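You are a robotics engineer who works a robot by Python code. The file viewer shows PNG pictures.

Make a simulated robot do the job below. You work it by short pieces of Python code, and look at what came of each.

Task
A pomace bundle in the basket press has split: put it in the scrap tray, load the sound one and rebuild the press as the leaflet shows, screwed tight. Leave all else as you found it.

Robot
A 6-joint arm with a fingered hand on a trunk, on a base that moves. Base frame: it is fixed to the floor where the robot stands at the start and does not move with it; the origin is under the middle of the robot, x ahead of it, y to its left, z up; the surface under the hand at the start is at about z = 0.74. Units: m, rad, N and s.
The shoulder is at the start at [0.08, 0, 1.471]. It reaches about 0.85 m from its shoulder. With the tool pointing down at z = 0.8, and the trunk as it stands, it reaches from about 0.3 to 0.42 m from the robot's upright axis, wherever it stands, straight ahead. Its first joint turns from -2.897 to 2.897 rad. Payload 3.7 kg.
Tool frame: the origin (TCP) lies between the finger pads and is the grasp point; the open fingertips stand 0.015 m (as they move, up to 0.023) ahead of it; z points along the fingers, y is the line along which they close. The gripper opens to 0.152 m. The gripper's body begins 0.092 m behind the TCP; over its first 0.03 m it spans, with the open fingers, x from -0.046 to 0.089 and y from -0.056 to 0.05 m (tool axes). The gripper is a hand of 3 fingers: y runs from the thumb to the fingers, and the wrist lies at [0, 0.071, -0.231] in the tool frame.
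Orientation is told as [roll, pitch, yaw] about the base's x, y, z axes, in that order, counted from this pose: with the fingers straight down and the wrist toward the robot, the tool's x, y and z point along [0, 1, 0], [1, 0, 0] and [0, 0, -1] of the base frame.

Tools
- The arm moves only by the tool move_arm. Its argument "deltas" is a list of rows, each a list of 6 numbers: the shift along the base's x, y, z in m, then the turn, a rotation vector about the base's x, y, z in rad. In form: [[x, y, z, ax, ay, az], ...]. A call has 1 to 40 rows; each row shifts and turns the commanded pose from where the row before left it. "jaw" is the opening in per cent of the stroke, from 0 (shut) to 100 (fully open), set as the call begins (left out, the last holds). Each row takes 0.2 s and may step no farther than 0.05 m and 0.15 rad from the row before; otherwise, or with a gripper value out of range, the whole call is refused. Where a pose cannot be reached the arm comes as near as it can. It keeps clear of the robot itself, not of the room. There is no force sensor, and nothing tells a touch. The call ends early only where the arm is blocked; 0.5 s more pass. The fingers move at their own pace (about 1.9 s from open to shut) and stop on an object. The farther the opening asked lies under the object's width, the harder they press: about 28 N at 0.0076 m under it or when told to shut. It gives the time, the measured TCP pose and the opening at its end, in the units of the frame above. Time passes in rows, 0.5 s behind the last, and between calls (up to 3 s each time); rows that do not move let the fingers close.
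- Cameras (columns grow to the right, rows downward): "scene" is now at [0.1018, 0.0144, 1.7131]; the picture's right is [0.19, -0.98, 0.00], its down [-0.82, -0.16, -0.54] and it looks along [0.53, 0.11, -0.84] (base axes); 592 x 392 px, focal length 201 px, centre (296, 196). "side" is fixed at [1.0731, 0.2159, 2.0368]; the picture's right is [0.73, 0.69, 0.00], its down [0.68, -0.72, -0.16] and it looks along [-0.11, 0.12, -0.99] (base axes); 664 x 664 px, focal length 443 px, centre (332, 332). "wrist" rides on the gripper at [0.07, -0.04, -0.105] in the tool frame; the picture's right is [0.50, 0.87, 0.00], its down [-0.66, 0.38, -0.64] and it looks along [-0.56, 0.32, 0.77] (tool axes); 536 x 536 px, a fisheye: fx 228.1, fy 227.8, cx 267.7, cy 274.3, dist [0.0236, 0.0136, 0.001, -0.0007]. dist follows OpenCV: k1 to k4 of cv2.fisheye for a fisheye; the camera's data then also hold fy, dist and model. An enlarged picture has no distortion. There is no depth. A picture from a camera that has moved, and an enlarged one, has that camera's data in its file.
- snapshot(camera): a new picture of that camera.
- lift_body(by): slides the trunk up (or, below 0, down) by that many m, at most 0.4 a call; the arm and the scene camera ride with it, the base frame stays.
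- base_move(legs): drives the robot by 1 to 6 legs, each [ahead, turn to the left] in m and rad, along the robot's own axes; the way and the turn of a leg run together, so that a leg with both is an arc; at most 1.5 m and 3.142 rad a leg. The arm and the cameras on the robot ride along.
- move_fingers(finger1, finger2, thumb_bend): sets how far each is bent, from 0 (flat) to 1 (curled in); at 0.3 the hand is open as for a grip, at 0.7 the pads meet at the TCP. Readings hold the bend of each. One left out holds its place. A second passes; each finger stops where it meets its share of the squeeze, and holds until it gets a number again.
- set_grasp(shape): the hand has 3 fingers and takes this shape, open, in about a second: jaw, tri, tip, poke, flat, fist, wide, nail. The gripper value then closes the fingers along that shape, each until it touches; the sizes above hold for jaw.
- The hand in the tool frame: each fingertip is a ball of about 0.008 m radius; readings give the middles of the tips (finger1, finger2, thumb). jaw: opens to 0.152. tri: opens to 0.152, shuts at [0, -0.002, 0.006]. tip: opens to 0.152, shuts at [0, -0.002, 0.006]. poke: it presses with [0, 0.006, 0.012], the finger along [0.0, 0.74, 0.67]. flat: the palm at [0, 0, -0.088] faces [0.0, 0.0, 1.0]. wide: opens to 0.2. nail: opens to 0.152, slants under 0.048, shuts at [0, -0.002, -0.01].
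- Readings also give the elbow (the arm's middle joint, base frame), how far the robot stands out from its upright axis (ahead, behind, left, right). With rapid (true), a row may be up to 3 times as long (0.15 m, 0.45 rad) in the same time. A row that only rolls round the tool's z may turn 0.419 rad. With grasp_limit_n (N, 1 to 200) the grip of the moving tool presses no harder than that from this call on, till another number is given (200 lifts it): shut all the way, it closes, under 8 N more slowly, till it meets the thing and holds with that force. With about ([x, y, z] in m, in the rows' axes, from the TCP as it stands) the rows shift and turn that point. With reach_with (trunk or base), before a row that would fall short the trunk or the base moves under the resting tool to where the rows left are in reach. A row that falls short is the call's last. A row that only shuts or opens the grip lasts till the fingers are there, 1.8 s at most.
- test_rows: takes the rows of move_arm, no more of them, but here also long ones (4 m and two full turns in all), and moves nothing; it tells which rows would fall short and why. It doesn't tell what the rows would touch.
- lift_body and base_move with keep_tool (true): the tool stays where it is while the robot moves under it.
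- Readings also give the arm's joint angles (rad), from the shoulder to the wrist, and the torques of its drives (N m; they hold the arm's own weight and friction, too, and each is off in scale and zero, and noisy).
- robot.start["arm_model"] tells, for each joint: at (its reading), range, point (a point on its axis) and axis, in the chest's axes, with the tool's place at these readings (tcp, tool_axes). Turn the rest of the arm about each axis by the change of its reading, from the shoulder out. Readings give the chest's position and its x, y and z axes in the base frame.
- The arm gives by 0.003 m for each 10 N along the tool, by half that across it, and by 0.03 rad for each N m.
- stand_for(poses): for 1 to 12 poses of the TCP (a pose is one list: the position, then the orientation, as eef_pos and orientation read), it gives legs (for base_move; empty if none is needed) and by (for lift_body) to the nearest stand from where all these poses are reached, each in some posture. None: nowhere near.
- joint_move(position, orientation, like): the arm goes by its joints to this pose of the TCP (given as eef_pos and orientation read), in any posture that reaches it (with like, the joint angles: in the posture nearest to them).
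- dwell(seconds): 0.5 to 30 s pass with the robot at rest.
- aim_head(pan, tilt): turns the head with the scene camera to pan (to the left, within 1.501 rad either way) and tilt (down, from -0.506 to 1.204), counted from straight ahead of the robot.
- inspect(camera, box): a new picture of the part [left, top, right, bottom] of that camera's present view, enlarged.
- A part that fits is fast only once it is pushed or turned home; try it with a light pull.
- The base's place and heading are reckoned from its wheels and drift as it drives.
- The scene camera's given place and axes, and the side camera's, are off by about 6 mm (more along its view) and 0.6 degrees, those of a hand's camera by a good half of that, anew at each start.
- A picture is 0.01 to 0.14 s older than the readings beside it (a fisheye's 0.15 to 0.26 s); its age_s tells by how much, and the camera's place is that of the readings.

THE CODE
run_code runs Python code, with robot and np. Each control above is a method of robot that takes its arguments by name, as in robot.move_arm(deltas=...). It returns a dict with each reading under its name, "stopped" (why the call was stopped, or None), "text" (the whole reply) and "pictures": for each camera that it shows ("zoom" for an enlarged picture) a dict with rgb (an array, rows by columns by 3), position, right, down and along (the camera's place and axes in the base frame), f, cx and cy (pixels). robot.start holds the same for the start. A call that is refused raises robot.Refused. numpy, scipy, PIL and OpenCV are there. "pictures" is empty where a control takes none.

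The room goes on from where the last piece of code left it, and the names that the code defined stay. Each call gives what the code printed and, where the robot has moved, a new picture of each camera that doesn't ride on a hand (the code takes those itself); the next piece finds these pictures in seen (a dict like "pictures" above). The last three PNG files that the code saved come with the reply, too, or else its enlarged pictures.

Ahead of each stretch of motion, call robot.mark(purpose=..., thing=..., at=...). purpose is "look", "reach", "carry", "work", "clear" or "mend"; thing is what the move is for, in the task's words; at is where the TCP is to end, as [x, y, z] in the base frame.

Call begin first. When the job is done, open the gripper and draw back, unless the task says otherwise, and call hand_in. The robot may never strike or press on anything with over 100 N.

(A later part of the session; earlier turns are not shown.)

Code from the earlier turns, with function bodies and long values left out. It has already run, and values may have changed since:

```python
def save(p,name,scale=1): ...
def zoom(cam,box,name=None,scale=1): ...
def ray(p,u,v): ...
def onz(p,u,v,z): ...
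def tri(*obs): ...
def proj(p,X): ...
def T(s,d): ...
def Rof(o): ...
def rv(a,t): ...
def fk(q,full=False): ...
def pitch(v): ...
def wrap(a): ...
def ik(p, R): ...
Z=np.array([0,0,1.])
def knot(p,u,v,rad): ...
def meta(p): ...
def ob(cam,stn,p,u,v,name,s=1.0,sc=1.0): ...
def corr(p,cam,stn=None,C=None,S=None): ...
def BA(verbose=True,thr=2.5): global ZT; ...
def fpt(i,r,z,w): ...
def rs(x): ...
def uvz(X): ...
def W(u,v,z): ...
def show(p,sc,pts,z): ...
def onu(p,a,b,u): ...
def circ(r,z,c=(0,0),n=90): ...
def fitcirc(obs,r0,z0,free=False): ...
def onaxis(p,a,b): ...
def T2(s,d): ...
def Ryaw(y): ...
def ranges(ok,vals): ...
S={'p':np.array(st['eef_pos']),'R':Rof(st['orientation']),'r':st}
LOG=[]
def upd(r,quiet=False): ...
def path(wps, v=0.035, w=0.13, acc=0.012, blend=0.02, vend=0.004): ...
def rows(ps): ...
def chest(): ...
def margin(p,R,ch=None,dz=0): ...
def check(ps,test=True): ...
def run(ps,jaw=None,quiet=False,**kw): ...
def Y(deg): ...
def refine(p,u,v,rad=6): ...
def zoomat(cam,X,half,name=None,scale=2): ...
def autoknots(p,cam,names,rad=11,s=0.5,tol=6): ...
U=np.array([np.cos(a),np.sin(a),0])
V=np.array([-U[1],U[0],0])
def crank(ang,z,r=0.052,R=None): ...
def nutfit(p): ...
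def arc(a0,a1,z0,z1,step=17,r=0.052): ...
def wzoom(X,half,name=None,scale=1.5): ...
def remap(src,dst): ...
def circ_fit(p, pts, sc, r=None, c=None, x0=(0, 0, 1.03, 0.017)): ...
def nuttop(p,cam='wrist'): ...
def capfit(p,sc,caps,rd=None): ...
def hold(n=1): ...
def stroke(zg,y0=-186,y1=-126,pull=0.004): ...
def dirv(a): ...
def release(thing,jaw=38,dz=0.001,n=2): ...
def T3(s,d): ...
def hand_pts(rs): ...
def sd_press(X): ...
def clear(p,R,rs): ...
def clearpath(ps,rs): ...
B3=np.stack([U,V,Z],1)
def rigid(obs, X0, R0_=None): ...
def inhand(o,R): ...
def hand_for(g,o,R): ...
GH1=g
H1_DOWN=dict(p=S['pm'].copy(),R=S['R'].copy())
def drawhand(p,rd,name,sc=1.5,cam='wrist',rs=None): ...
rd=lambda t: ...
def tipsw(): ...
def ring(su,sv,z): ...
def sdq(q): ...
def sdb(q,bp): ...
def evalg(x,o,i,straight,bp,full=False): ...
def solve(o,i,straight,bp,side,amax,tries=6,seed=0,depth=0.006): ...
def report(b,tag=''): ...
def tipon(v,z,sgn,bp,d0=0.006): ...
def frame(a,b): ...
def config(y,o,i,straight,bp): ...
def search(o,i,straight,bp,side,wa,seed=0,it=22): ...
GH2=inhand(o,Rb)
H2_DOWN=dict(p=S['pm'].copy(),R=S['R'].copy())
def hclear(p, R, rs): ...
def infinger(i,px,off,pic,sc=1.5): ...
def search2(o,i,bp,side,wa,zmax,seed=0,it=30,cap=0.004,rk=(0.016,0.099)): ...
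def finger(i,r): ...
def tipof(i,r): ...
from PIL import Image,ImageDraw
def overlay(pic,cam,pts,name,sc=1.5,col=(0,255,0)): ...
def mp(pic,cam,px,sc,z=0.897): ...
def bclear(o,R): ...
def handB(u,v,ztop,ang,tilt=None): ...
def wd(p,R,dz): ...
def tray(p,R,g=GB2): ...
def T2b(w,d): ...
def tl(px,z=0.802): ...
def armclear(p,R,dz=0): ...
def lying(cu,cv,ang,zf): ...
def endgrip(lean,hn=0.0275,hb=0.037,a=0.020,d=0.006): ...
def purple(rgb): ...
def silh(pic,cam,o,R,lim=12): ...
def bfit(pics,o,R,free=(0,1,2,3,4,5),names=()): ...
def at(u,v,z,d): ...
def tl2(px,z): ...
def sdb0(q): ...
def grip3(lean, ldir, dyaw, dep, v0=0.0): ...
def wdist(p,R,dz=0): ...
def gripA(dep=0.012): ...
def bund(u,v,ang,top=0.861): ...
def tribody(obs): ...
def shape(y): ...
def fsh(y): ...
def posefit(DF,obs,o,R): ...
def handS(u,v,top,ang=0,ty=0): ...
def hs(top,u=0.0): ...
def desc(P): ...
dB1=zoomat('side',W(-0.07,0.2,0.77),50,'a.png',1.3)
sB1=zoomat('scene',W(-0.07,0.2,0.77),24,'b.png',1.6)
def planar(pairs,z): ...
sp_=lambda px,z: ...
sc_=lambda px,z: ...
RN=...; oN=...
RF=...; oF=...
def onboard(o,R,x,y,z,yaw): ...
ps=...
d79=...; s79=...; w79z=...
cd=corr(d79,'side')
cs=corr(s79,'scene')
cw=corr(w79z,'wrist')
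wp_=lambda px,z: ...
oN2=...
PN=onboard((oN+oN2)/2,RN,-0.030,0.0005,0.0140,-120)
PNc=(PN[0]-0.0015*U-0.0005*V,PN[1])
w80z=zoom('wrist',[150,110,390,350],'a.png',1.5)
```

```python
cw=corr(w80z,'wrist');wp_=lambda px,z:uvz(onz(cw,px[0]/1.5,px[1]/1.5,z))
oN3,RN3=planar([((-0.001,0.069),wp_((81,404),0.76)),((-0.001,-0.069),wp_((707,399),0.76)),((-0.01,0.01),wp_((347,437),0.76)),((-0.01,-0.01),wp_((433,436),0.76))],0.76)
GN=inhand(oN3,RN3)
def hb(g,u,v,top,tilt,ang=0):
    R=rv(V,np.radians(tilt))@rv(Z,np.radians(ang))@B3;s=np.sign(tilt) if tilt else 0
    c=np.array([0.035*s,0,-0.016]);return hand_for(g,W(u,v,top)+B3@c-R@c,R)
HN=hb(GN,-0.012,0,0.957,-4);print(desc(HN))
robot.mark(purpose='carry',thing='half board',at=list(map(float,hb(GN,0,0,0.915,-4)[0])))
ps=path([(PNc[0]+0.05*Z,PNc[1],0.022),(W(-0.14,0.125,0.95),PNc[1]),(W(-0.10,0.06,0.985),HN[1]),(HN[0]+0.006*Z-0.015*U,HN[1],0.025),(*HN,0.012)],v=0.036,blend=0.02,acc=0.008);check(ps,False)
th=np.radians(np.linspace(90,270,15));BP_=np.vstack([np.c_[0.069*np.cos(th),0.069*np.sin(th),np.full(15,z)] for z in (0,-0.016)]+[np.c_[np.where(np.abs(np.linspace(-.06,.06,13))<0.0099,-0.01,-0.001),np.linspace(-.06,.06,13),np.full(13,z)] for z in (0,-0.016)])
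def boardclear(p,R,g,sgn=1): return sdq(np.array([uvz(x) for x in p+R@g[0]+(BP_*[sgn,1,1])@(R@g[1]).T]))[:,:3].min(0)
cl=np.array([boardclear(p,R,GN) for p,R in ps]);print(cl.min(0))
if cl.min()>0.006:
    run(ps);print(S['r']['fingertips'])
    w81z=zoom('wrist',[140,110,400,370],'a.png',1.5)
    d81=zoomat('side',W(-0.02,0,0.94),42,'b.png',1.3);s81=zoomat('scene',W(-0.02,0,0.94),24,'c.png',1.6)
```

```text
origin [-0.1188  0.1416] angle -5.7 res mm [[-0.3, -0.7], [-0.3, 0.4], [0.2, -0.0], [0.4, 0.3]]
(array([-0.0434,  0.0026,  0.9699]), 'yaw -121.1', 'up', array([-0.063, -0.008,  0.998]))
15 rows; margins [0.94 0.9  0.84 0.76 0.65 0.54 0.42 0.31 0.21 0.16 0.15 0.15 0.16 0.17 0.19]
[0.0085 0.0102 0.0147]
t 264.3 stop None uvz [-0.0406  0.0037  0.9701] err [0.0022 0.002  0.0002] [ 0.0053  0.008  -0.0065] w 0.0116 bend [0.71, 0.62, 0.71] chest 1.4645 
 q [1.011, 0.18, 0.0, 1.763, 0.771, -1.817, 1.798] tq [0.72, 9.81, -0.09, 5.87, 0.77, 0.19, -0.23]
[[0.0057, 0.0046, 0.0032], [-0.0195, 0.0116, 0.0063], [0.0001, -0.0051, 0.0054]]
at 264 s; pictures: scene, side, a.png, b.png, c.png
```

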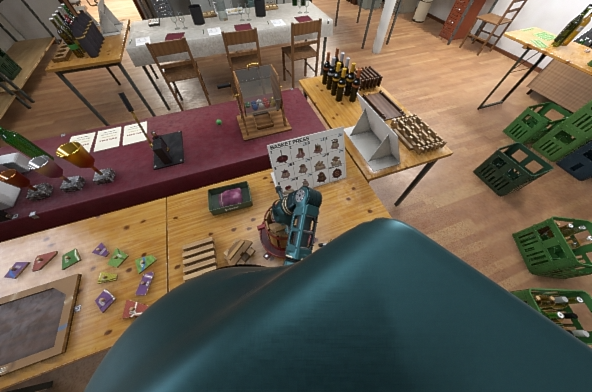

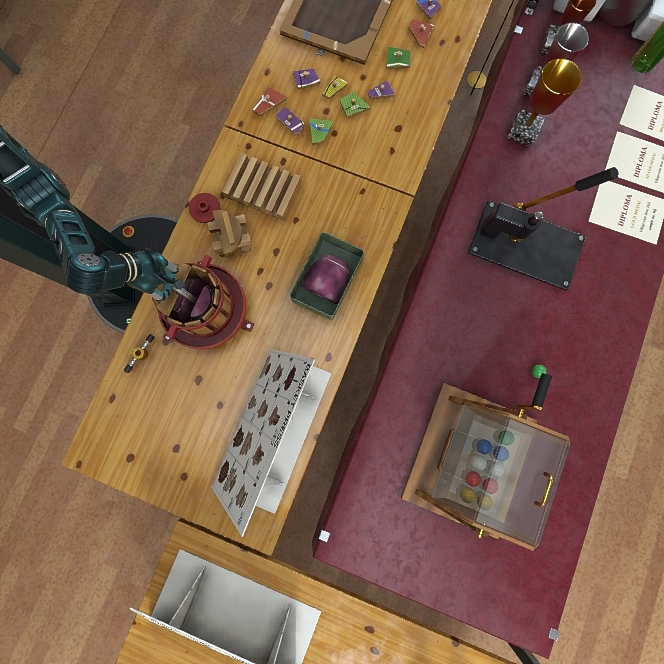

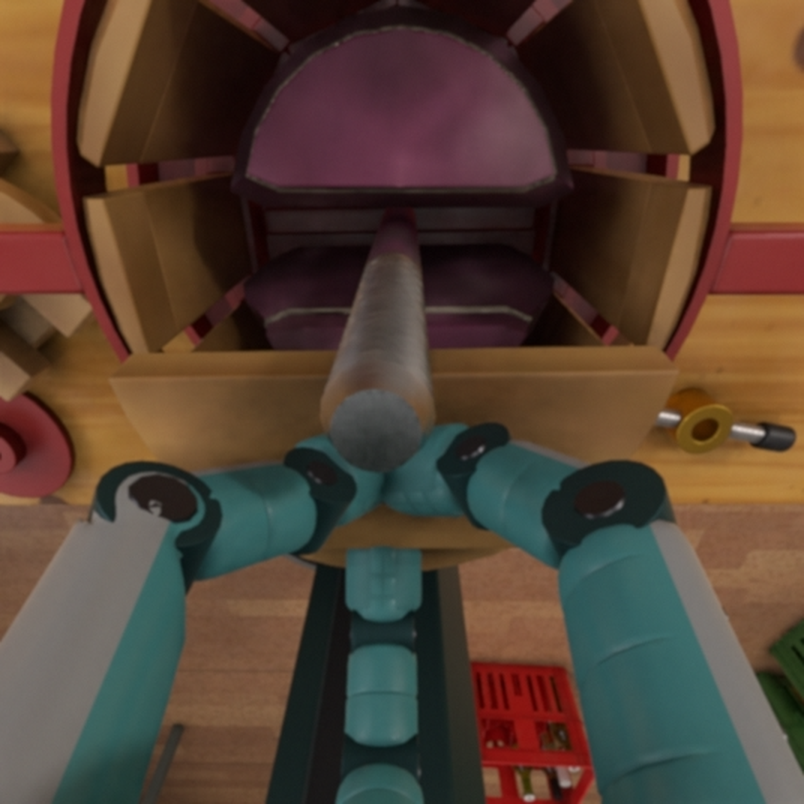

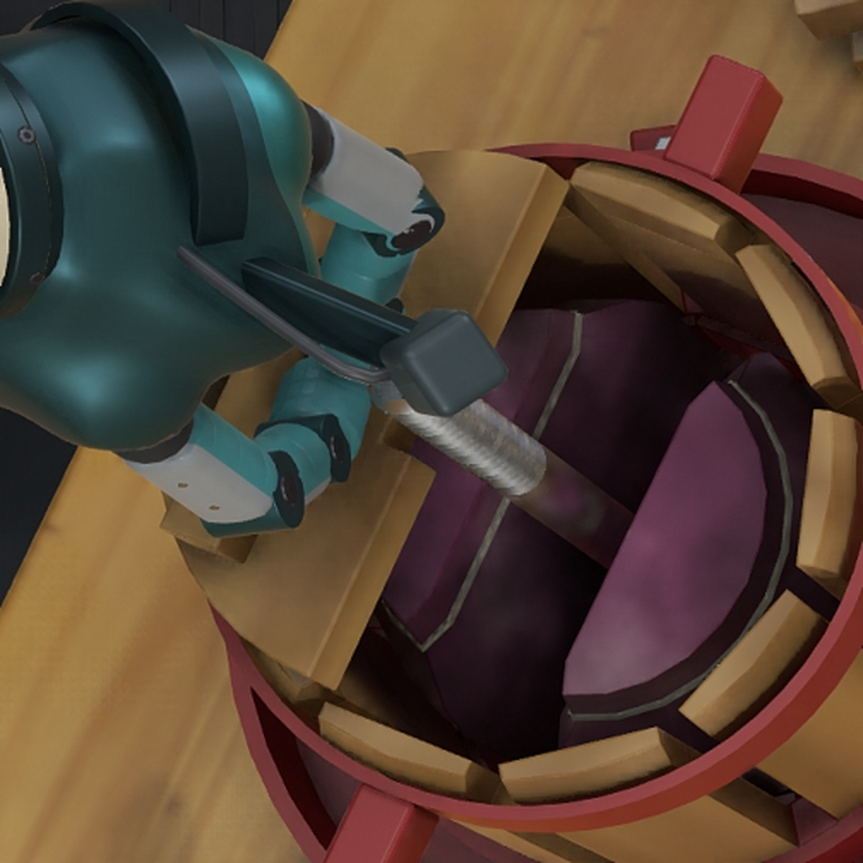

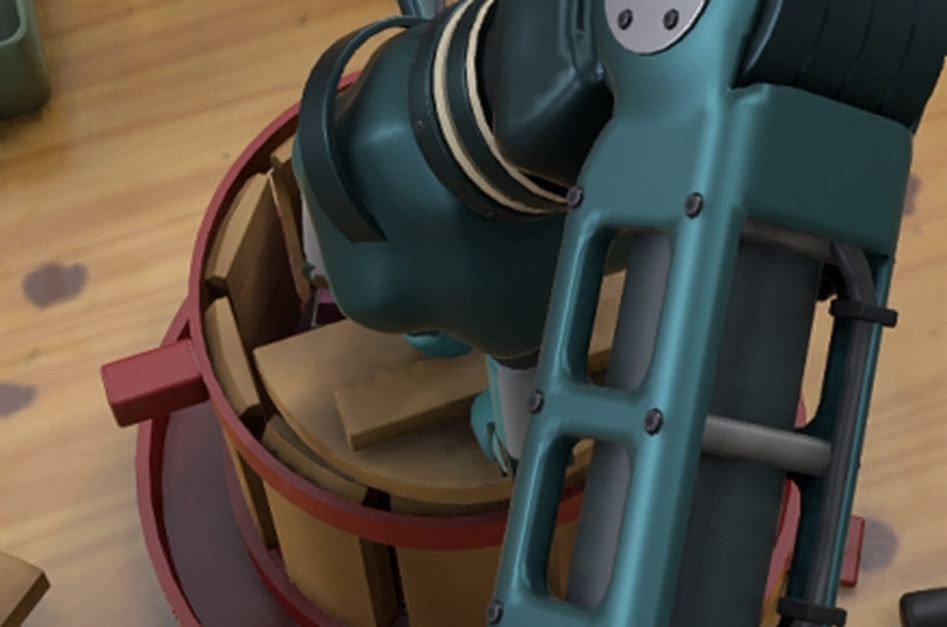

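```python
cw=corr(w81z,'wrist');cd=corr(d81,'side');cs=corr(s81,'scene')
o81,R81=rigid([(cw,1.5,(-0.001,0.0685,0),(109,379)),(cw,1.5,(-0.001,-0.0685,0),(679,370)),(cw,1.5,(-0.001,0.0685,-0.016),(132,355)),(cw,1.5,(-0.001,-0.0685,-0.016),(660,346)),(cd,1.3,(-0.001,0.0685,0),(548,164)),(cd,1.3,(-0.001,-0.0685,0),(310,679)),(cd,1.3,(-0.001,-0.01,0),(408,452)),(cd,1.3,(-0.044,-0.05,0.0153),(160,527)),(cs,1.6,(-0.001,0.0685,0),(253,349)),(cs,1.6,(-0.0285,0.05,0.0153),(334,392)),(cs,1.6,(-0.044,0.05,0.0153),(351,436))],W(-0.01,0,0.957))
print('predicted',uvz(S['pm']+S['Rm']@GN[0]))
print('spindle tip in wrist',uvz(onz(cw,376/1.5,430/1.5,1.019)))
GNc=(S['R'].T@(o81-S['p']),S['R'].T@R81)
for top in (0.945,0.93,0.916):
    P=hb(GNc,-0.001,0,top,-3);print(desc(P),boardclear(*P,GNc).round(4),(P[1].T@(W(0,0,1.019)-P[0]-(S['pm']-S['p']))).round(4),hclear(P[0]+S['pm']-S['p'],P[1],[0.008,0.023,0.008]).min(1).round(4))
```

```text
origin [-0.0122  0.0006  0.9608] euler uvz [-0.7125 -7.4008  0.6888] res mm 2.1
predicted [-0.0105  0.001   0.9594]
spindle tip in wrist [0.0024 0.0002 1.019 ]
(array([-0.0322,  0.0023,  0.9584]), 'yaw -121.8', 'up', array([ 0.014, -0.019,  1.   ])) [0.0022 0.0029 0.0125] [ 0.0254 -0.0132 -0.0609] [0.008  0.0244 0.0102 0.0274]
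(array([-0.0322,  0.0023,  0.9434]), 'yaw -121.8', 'up', array([ 0.014, -0.019,  1.   ])) [0.0022 0.0021 0.012 ] [ 0.0251 -0.0134 -0.0759] [0.008  0.0144 0.0102 0.0124]
(array([-0.0322,  0.0023,  0.9294]), 'yaw -121.8', 'up', array([ 0.014, -0.019,  1.   ])) [0.0022 0.0021 0.0112] [ 0.0248 -0.0135 -0.0899] [ 0.008   0.0055  0.0102 -0.0015]
at 264 s; pictures: none, as the robot has not moved
```

```python
tl_=-6
for top in (0.918,0.917):
    P=hb(GNc,-0.0003,0,top,tl_);print(desc(P),boardclear(*P,GNc).round(4),(P[1].T@(W(0,0,1.019)-P[0]-(S['pm']-S['p']))).round(4))
P1_=hb(GNc,-0.0005,0,0.953,tl_);P2_=hb(GNc,-0.0003,0,0.936,tl_);P3_=hb(GNc,-0.0003,0,0.9175,tl_)
ps=path([(*P1_,0.006),(*P2_,0.006)],v=0.008,blend=0.002,vend=0.004,acc=0.004)
run(ps);print(S['r']['fingertips'])
w82z=zoom('wrist',[140,110,400,370],'a.png',1.5)
d82=zoomat('side',W(-0.02,0,0.94),42,'b.png',1.3);s82=zoomat('scene',W(-0.02,0,0.94),24,'c.png',1.6)
```

```text
(array([-0.033 ,  0.0023,  0.9315]), 'yaw -121.8', 'up', array([-0.038, -0.019,  0.999])) [0.0021 0.0021 0.0112] [ 0.0294 -0.0163 -0.0861]
(array([-0.033 ,  0.0023,  0.9305]), 'yaw -121.8', 'up', array([-0.038, -0.019,  0.999])) [0.0021 0.0021 0.0112] [ 0.0295 -0.0163 -0.0871]
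t 265.8 stop None uvz [-0.0297  0.002   0.9567] err [0.0032 0.001  0.0072] [ 0.0013  0.0002 -0.0022] w 0.0123 bend [0.71, 0.63, 0.71] chest 1.4643 
 q [0.993, 0.215, 0.0, 1.662, 0.754, -1.768, 1.78] tq [1.27, 4.62, 0.07, 0.81, -1.2, -0.09, -0.29]
[[0.0057, 0.0046, 0.0032], [-0.0197, 0.0127, 0.004], [0.0001, -0.0051, 0.0054]]
at 266 s; pictures: scene, side, a.png, b.png, c.png
```

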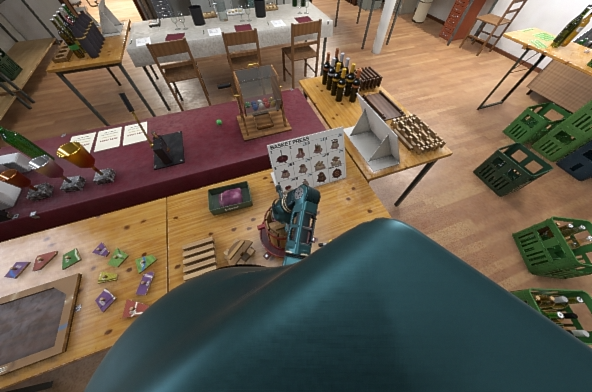

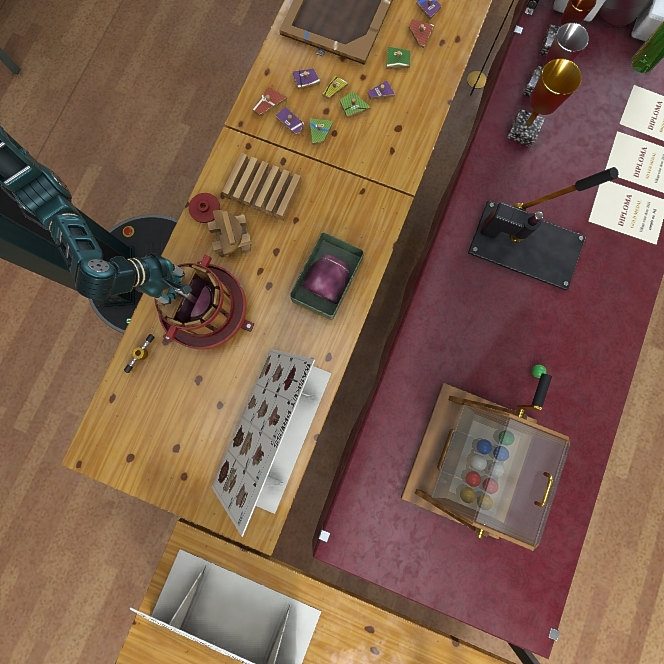

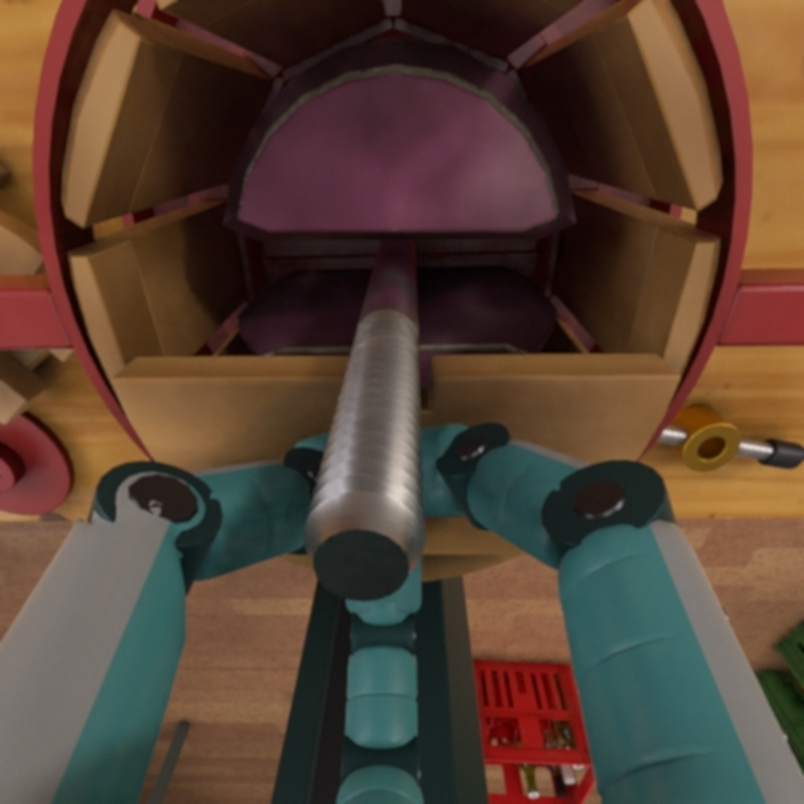

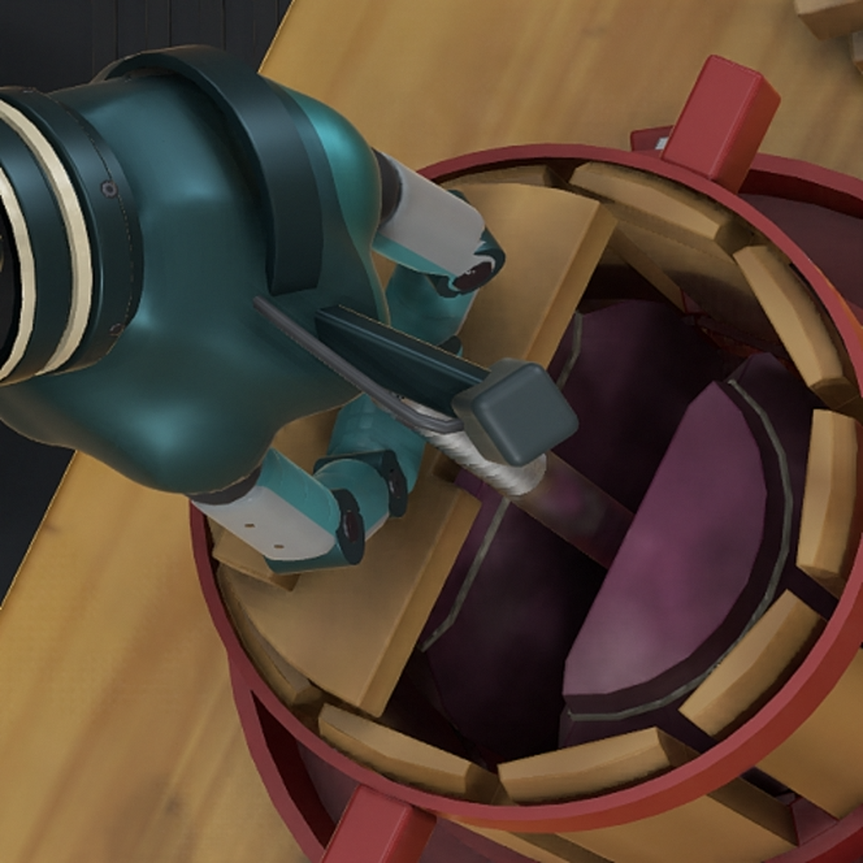

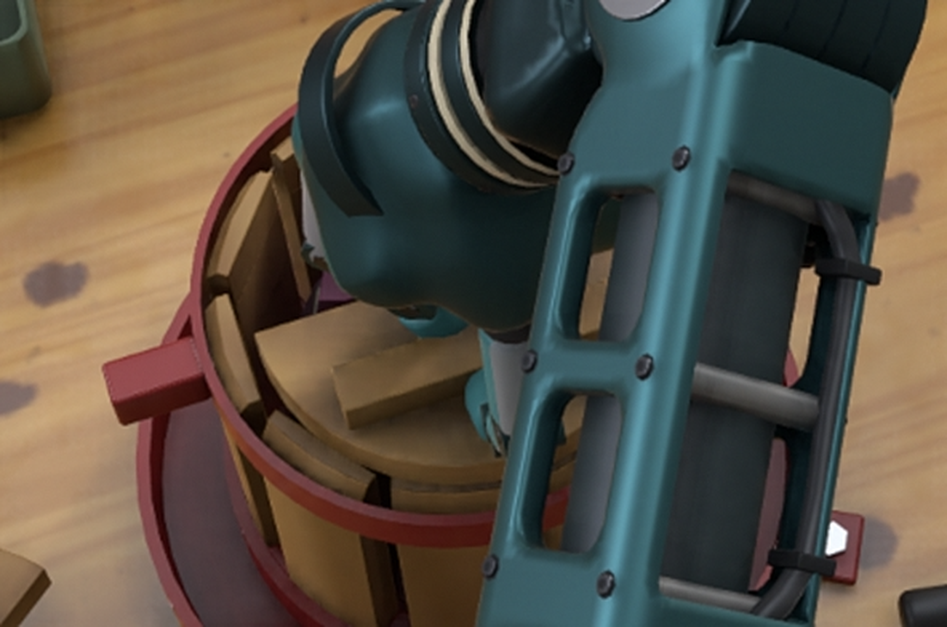

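```python
cw=corr(w82z,'wrist');cd=corr(d82,'side');cs=corr(s82,'scene')
o82,R82=rigid([(cw,1.5,(-0.001,0.0685,0),(114,378)),(cw,1.5,(-0.001,-0.0685,0),(680,374)),(cw,1.5,(-0.001,0.0685,-0.016),(135,357)),(cw,1.5,(-0.001,-0.0685,-0.016),(662,354)),(cd,1.3,(-0.001,0.0685,0),(598,203)),(cd,1.3,(-0.001,-0.0685,0),(358,706)),(cd,1.3,(-0.001,-0.01,0),(457,487)),(cd,1.3,(-0.044,-0.05,0.0153),(211,555)),(cs,1.6,(-0.001,0.0685,0),(255,333)),(cs,1.6,(-0.0285,0.05,0.0153),(331,370)),(cs,1.6,(-0.044,0.05,0.0153),(346,415))],W(-0.0,0,0.945))
print('stave inner top corners (wrist)');show(cw,1.5,[(103,250),(125,365),(702,232),(664,352),(92,222),(138,30),(700,205),(640,8)],0.9285)
print('side');show(cd,1.3,[(326,702),(478,770),(574,186),(716,246)],0.9285)
print('spindle',uvz(onz(cw,361/1.5,566/1.5,1.019)))
d82b=zoomat('side',W(-0.015,-0.065,0.93),14,'a.png',1.3);s82b=zoomat('scene',W(-0.04,0.04,0.93),12,'b.png',1.6)
w82b=zoom('wrist',[300,200,390,290],'c.png',1.5)
```

```text
origin [-0.0029 -0.0013  0.947 ] euler uvz [-0.932  -3.0591 -0.2379] res mm 1.6
stave inner top corners (wrist)
(103, 250) [0.023  0.0682 0.9285]
(125, 365) [-0.0054  0.0726  0.9285]
(702, 232) [ 0.0235 -0.0738  0.9285]
(664, 352) [-0.0043 -0.0731  0.9285]
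(92, 222) [0.0289 0.0686 0.9285]
(138, 30) [0.0611 0.0469 0.9285]
(700, 205) [ 0.0289 -0.0715  0.9285]
(640, 8) [ 0.0612 -0.0499  0.9285]
side
(326, 702) [-0.0201 -0.0724  0.9285]
(478, 770) [ 0.0225 -0.0739  0.9285]
(574, 186) [-0.0184  0.0723  0.9285]
(716, 246) [0.0218 0.0713 0.9285]
spindle [0.0013 0.     1.019 ]
at 266 s; pictures: a.png, b.png, c.png
```

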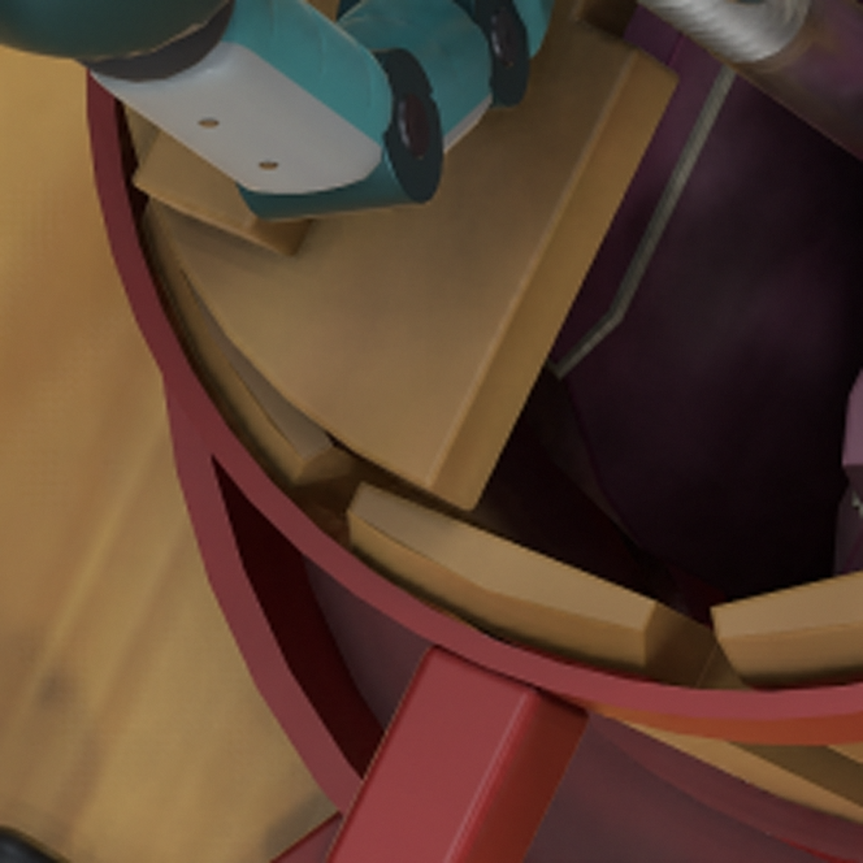

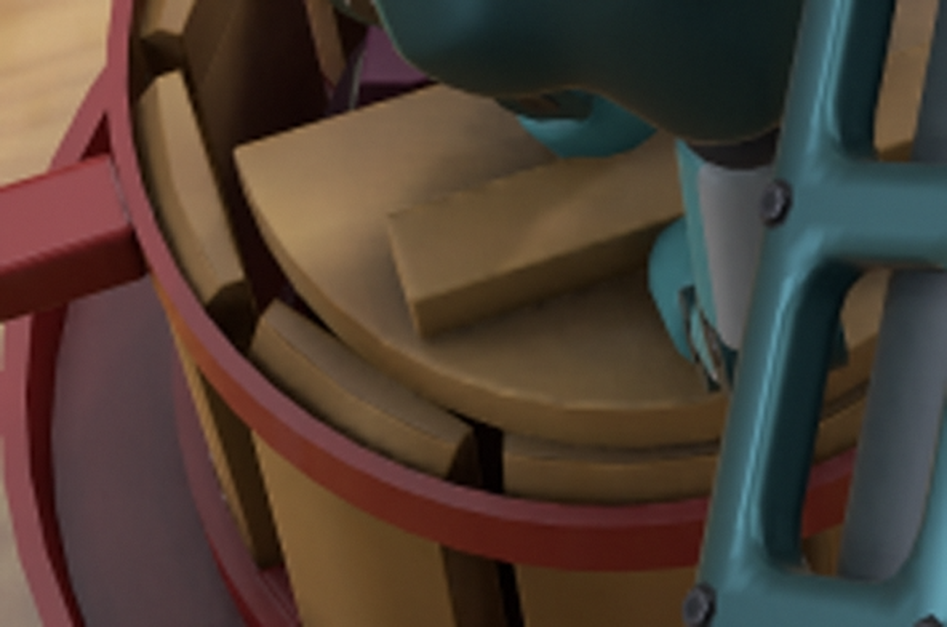

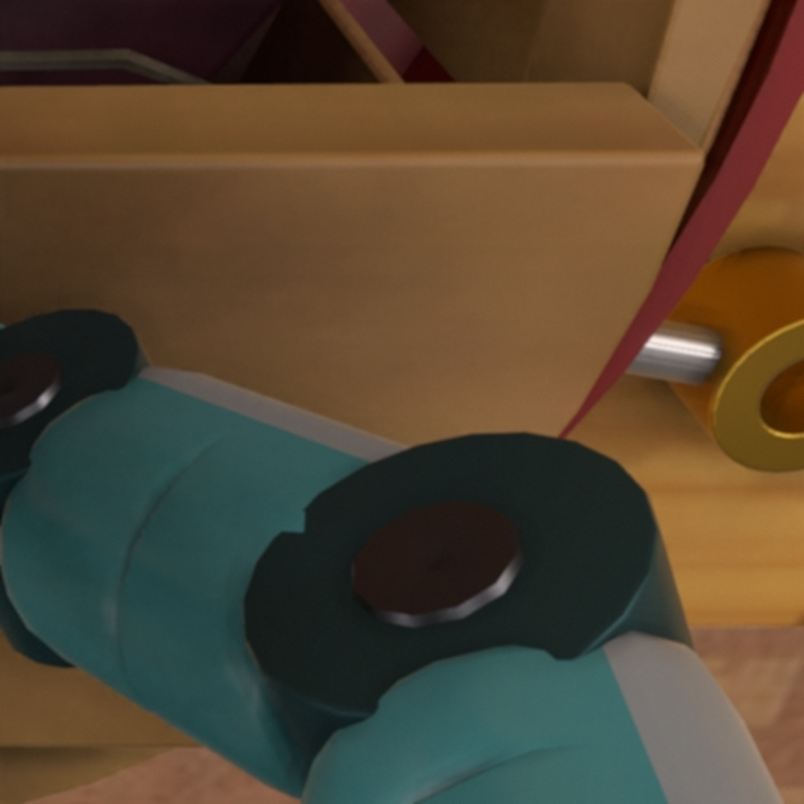

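```python
robot.mark(purpose='mend',thing='half board',at=list(map(float,P3_[0])))
dl=0.0036*U+0.0012*V;Rn=S['R'];p0=S['p'].copy()
run([(p0+0.006*Z+0.2*dl,Rn),(p0+0.0095*Z+0.7*dl,Rn),(p0+0.009*Z+dl,Rn),(p0+0.005*Z+dl,Rn),(p0+0.001*Z+dl,Rn)]);print(S['r']['fingertips'])
ok=(S['pm']-S['p'])[2]<0.002
if ok:
    robot.mark(purpose='carry',thing='half board',at=list(map(float,P3_[0]+dl)))
    run(path([(P3_[0]+dl-0.001*U,Rn,0.007)],v=0.007,blend=0,vend=0.003));print(S['r']['fingertips'])
w83z=zoom('wrist',[140,110,400,370],'a.png',1.5)
d83=zoomat('side',W(-0.02,0,0.94),42,'b.png',1.3);s83=zoomat('scene',W(-0.02,0,0.94),24,'c.png',1.6)
```

```text
t 267.3 stop None uvz [-0.0285  0.0037  0.956 ] err [0.0007 0.0006 0.0055] [ 0.0013  0.0002 -0.0022] w 0.0128 bend [0.72, 0.63, 0.71] chest 1.4643 
 q [0.986, 0.218, 0.0, 1.656, 0.752, -1.761, 1.784] tq [0.49, 5.29, -0.09, 1.56, -0.5, -0.04, -0.21]
[[0.0058, 0.0043, 0.0019], [-0.0197, 0.0127, 0.004], [0.0001, -0.0051, 0.0054]]
at 267 s; pictures: scene, side, a.png, b.png, c.png
```

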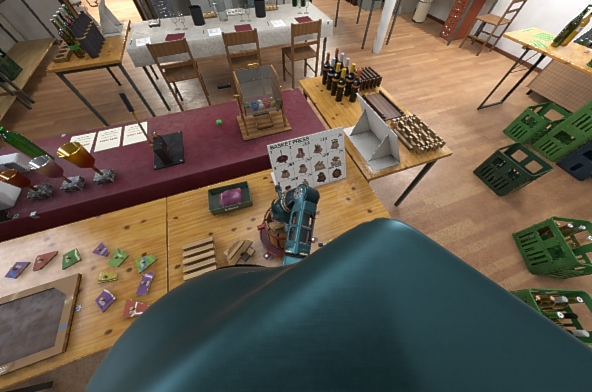

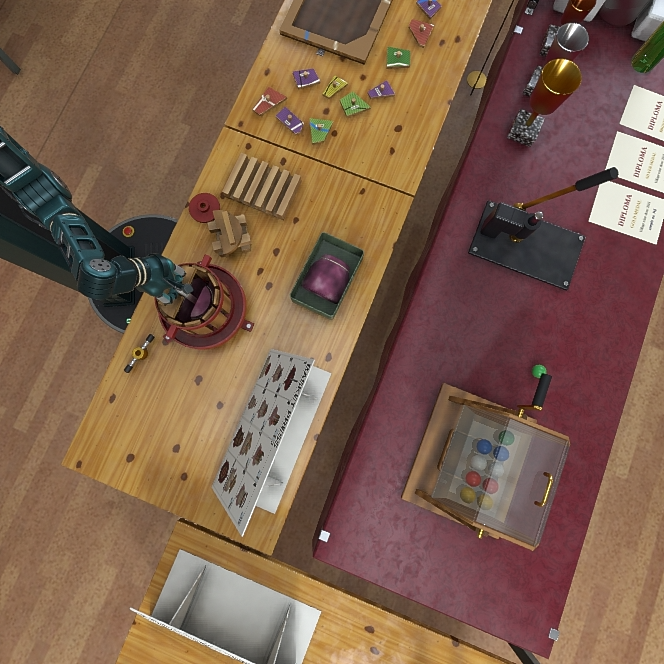

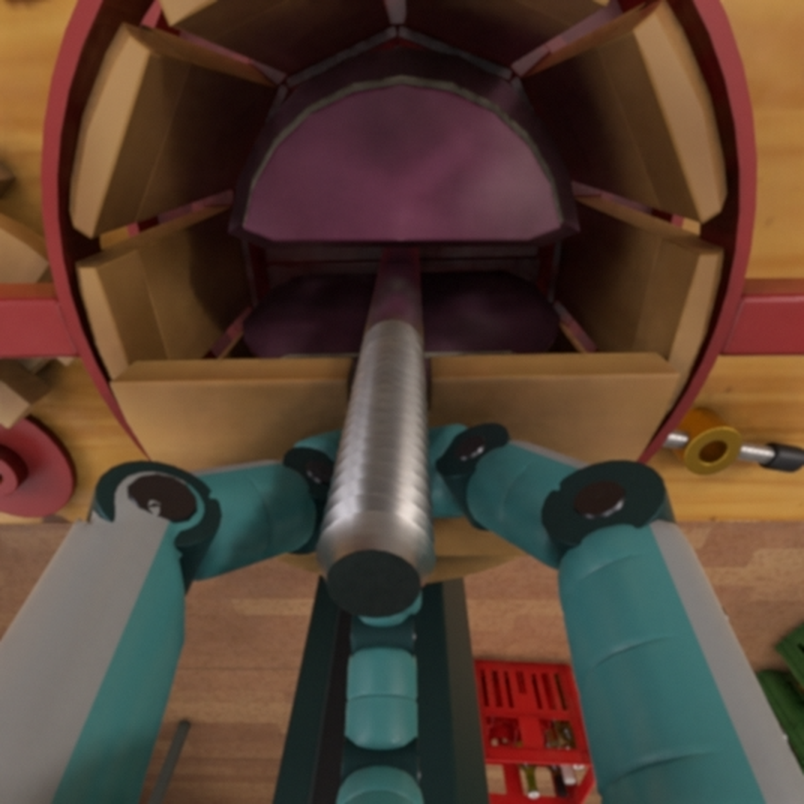

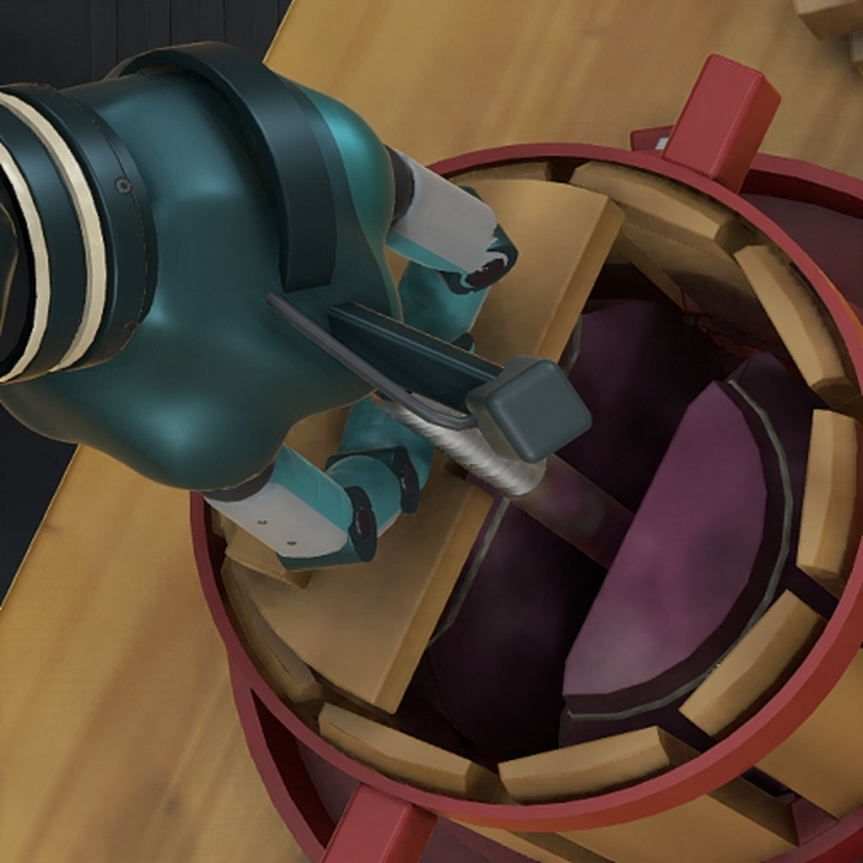

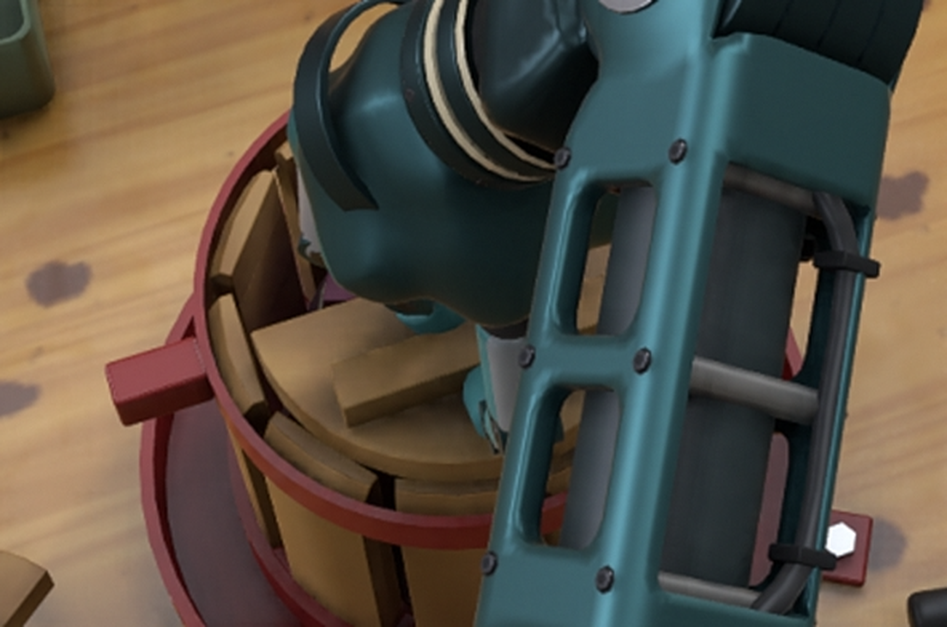

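```python
cw=corr(w83z,'wrist');cd=corr(d83,'side');cs=corr(s83,'scene')
o83,R83=rigid([(cw,1.5,(-0.001,0.0685,0),(109,381)),(cw,1.5,(-0.001,-0.0685,0),(679,373)),(cw,1.5,(-0.001,0.0685,-0.016),(132,361)),(cw,1.5,(-0.001,-0.0685,-0.016),(659,352)),(cd,1.3,(-0.001,0.0685,0),(609,196)),(cd,1.3,(-0.001,-0.0685,0),(374,705)),(cd,1.3,(-0.001,-0.01,0),(470,484)),(cd,1.3,(-0.044,-0.05,0.0153),(224,553)),(cs,1.6,(-0.001,0.0685,0),(249,331)),(cs,1.6,(-0.0285,0.05,0.0153),(329,367)),(cs,1.6,(-0.044,0.05,0.0153),(344,411))],W(-0.0,0,0.945))
c79=corr(d79,'side')
Image.fromarray(d79['rgb']).crop((40,50,400,410)).resize((1260,1260),Image.LANCZOS).save('a.png')
Image.fromarray(d79['rgb']).crop((40,300,400,660)).resize((1260,1260),Image.LANCZOS).save('b.png')
s83b=zoomat('scene',W(-0.055,0.02,0.93),12,'c.png',1.6)
cB1=corr(dB1,'side')
for px in [(543,566),(600,545),(655,495),(688,420),(693,350),(675,290),(630,226),(500,182)]:
    q=RF.T@(onz(cB1,px[0]/1.3,px[1]/1.3,0.808)-oF);print(px,q[:2].round(4),np.hypot(q[0],q[1]).round(4))
```

```text
origin [-0.001   0.001   0.9465] euler uvz [ 0.6529 -3.1335 -0.1921] res mm 2.0
(543, 566) [ 0.0016 -0.0706] 0.0706
(600, 545) [ 0.0218 -0.0686] 0.072
(655, 495) [ 0.0439 -0.0566] 0.0716
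(688, 420) [ 0.061  -0.0338] 0.0698
(693, 350) [ 0.0687 -0.0101] 0.0694
(675, 290) [0.068  0.0125] 0.0691
(630, 226) [0.0587 0.0391] 0.0705
(500, 182) [0.0196 0.0667] 0.0695
at 267 s; pictures: a.png, b.png, c.png
```

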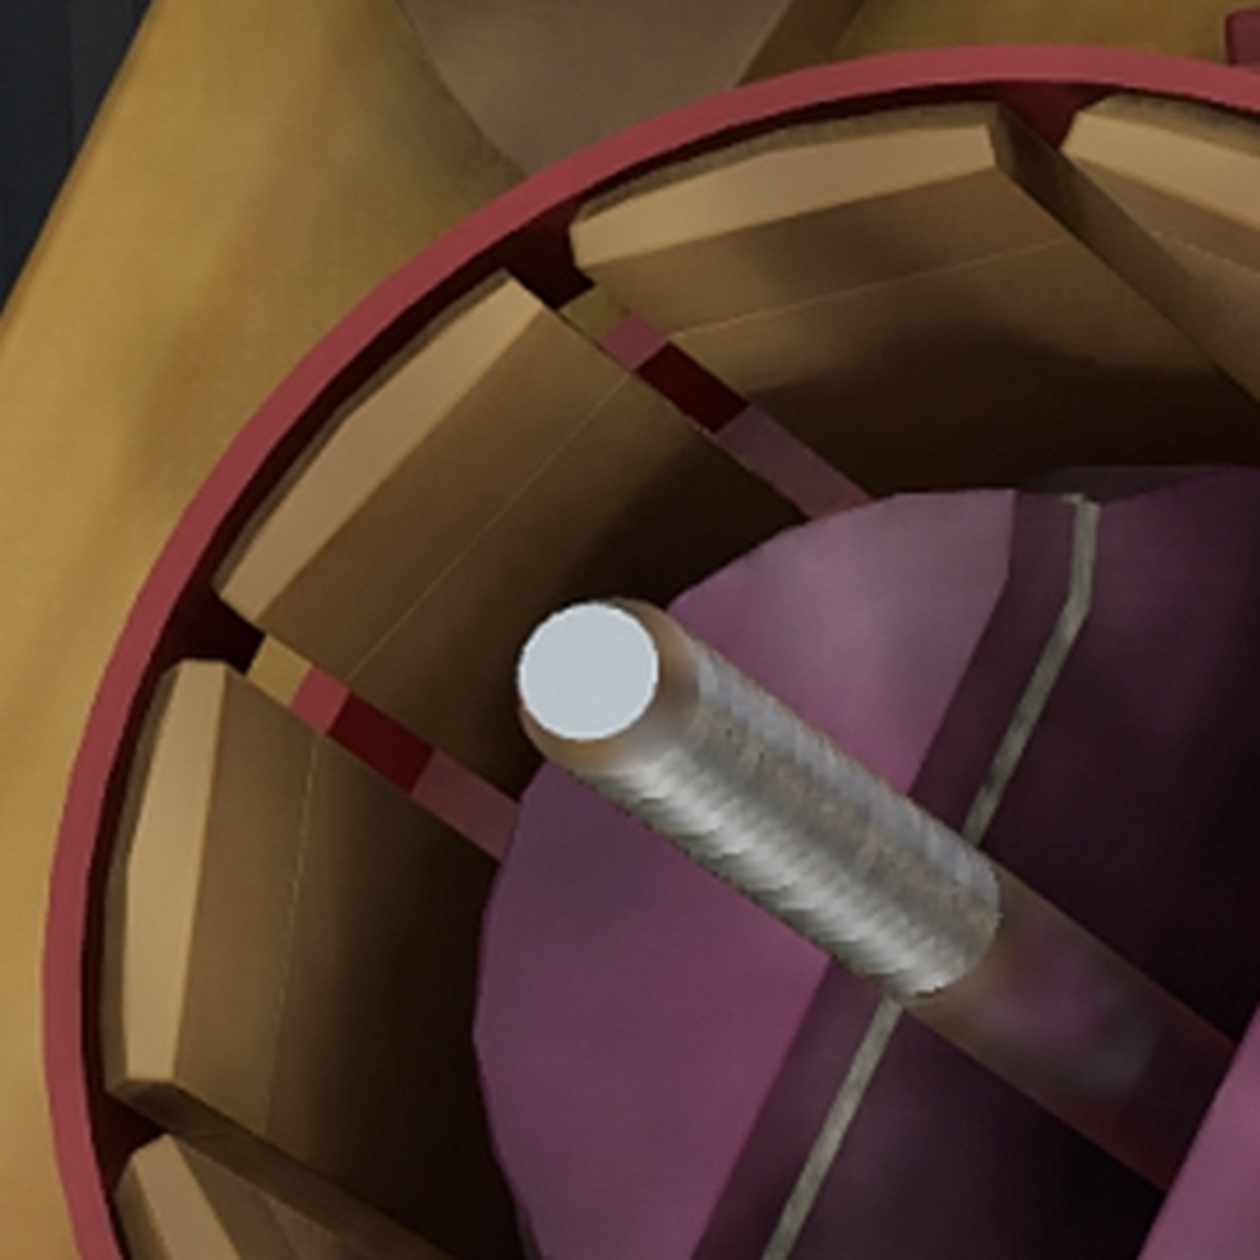

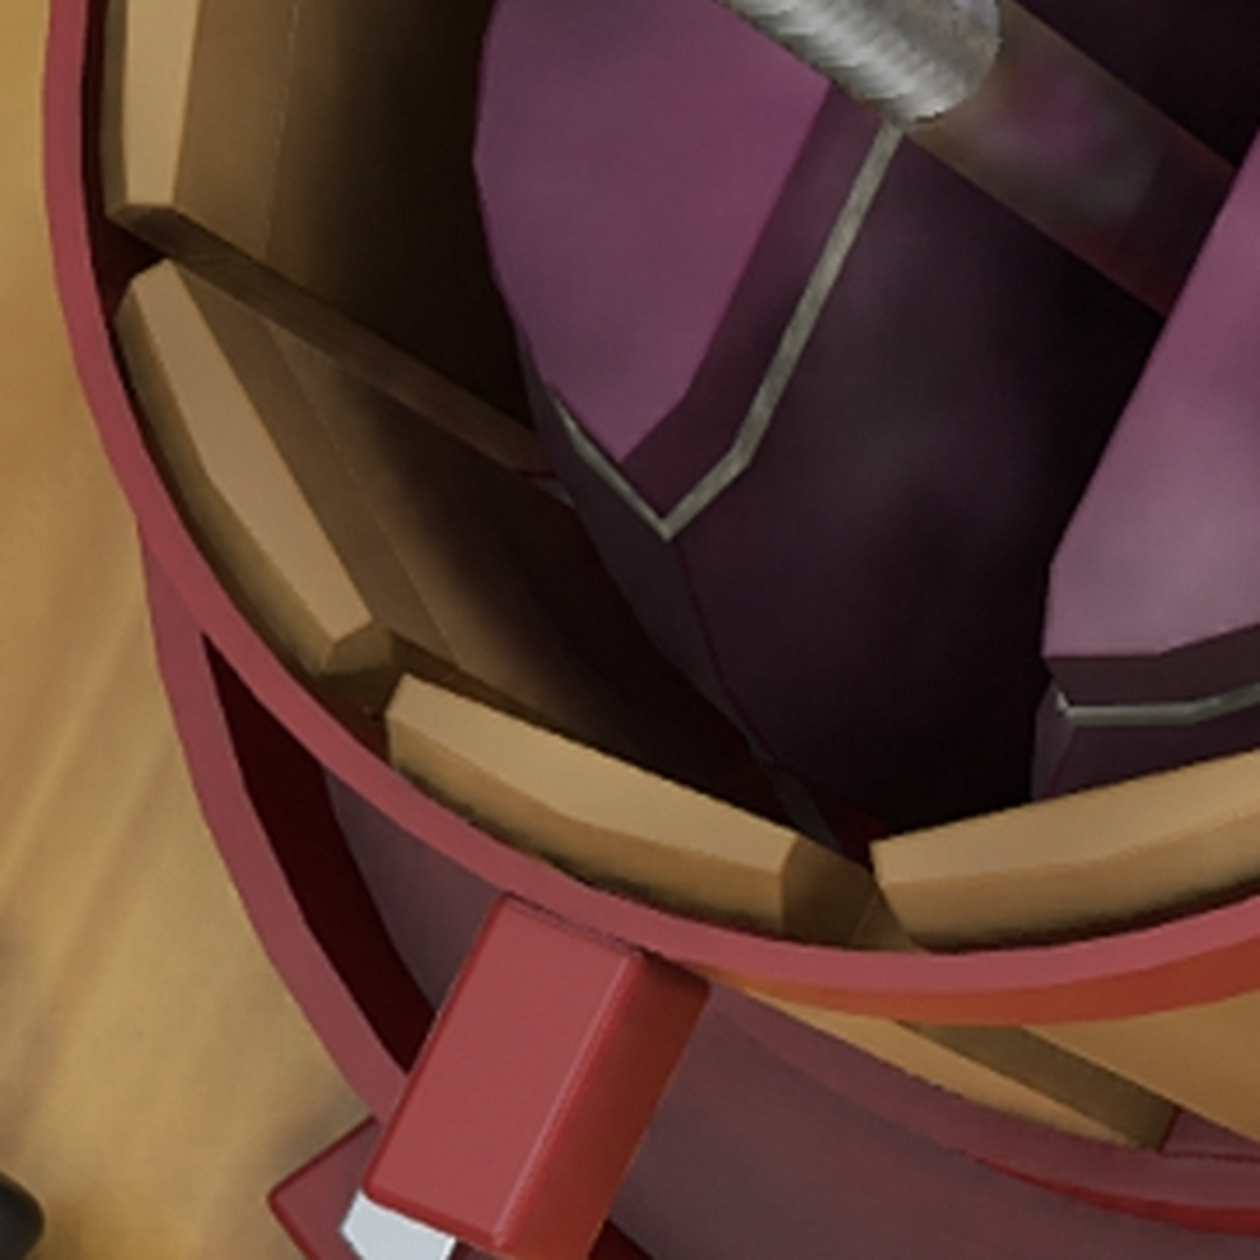

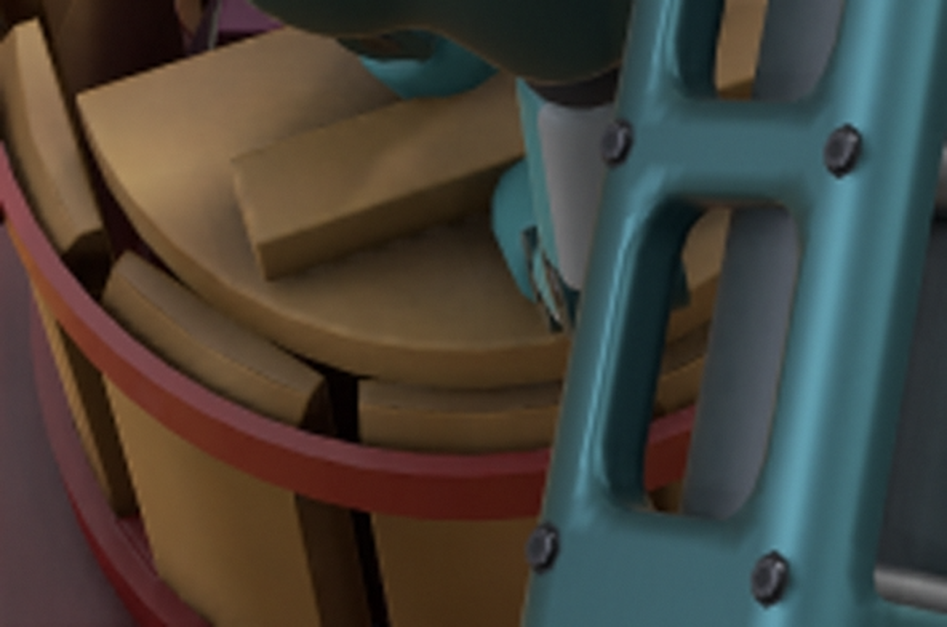

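```python
def st(px,oy): return uvz(onz(c79,40+px[0]/3.5,oy+px[1]/3.5,0.9285))[:2]
edges=[(st((580,268),50),st((997,166),50)),(st((254,625),50),st((537,298),50)),(st((224,662),50),st((174,1083),50)),(st((174,262),300),st((371,617),300)),(st((405,675),300),st((797,835),300))]
print('spindle tip (side)',uvz(onz(c79,40+588/3.5,50+670/3.5,1.019)),'thread end',uvz(onz(c79,40+915/3.5,50+905/3.5,0.945)))
for a,b in edges:
    n=np.array([-(b-a)[1],(b-a)[0]]);n/=np.linalg.norm(n);n*=np.sign(n@a);print(a.round(4),b.round(4),'normal deg %.1f dist %.4f'%(np.degrees(np.arctan2(n[1],n[0])),n@a))
cz=corr(s83b,'scene')
for px in [(360,378),(450,388),(520,385),(300,355),(250,325)]:
    q=uvz(onz(cz,px[0]/1.6,px[1]/1.6,0.9285));print(px,q[:2],np.hypot(*q[:2]).round(4))
print('stave edge',[np.hypot(*uvz(onz(cz,a/1.6,b/1.6,0.9285))[:2]).round(4) for a,b in [(360,380),(420,381)]],uvz(onz(cz,360/1.6,380/1.6,0.9285)))
```

```text
spindle tip (side) [0.     0.0002 1.019 ] thread end [ 0.0048 -0.0007  0.945 ]
[-0.0572  0.0453] [-0.0248  0.069 ] normal deg 126.2 dist 0.0704
[-0.071   0.0024] [-0.0598  0.0411] normal deg 163.8 dist 0.0689
[-0.0721 -0.0019] [-0.0591 -0.0403] normal deg -161.3 dist 0.0689
[-0.0569 -0.045 ] [-0.0254 -0.0687] normal deg -127.0 dist 0.0702
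[-0.0202 -0.0725] [ 0.02   -0.0727] normal deg -90.2 dist 0.0726
(360, 378) [-0.059   0.0404] 0.0715
(450, 388) [-0.0656  0.0272] 0.071
(520, 385) [-0.0689  0.0165] 0.0709
(300, 355) [-0.0519  0.0484] 0.0709
(250, 325) [-0.0442  0.0545] 0.0701
stave edge [np.float64(0.0718), np.float64(0.0702)] [-0.0593  0.0405  0.9285]
at 267 s; pictures: none, as the robot has not moved
```

```python
p0=S['p'].copy();dl2=0.0045*U-0.0005*V
run([(p0+0.006*Z+0.3*dl2,Rn),(p0+0.0085*Z+0.8*dl2,Rn),(p0+0.0075*Z+dl2,Rn),(p0+0.004*Z+dl2,Rn),(p0+0.0*Z+dl2,Rn)]);print(S['r']['fingertips'])
ok=(S['pm']-S['p'])[2]<0.0025
if ok:
    pf=p0+dl2-0.002*U;pf[2]=0.9315
    robot.mark(purpose='carry',thing='half board',at=list(map(float,pf)))
    run(path([(pf,Rn,0.007)],v=0.007,blend=0,vend=0.003));print(S['r']['fingertips'])
    print((S['Rm'].T@(W(0,0,1.019)-S['pm'])).round(4))
w84z=zoom('wrist',[140,110,400,370],'a.png',1.5)
d84=zoomat('side',W(-0.02,0,0.94),42,'b.png',1.3);s84=zoomat('scene',W(-0.02,0,0.94),24,'c.png',1.6)
```

```text
t 268.8 stop None uvz [-0.0254  0.003   0.95  ] err [-0.0004 -0.0001 -0.0005] [ 0.0043  0.0058 -0.004 ] w 0.0126 bend [0.72, 0.62, 0.71] chest 1.4649 
 q [0.981, 0.225, 0.0, 1.625, 0.749, -1.742, 1.773] tq [-0.15, 11.94, -0.22, 6.64, 1.17, 0.86, -0.48]
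[[0.0058, 0.0043, 0.0019], [-0.0212, 0.0122, 0.0049], [0.0001, -0.0051, 0.0054]]
t 269.9 stop None uvz [-0.0262  0.0036  0.9307] err [ 0.0004  0.0009 -0.0008] [ 0.0038  0.0028 -0.0041] w 0.0127 bend [0.72, 0.62, 0.71] chest 1.4628 
 q [0.986, 0.213, 0.0, 1.567, 0.744, -1.695, 1.719] tq [1.11, 10.74, -0.46, 7.03, 0.93, 0.14, -0.23]
[[0.0058, 0.0043, 0.0019], [-0.0212, 0.0122, 0.0049], [0.0001, -0.0051, 0.0054]]
[ 0.0258 -0.0143 -0.0873]
at 270 s; pictures: scene, side, a.png, b.png, c.png
```

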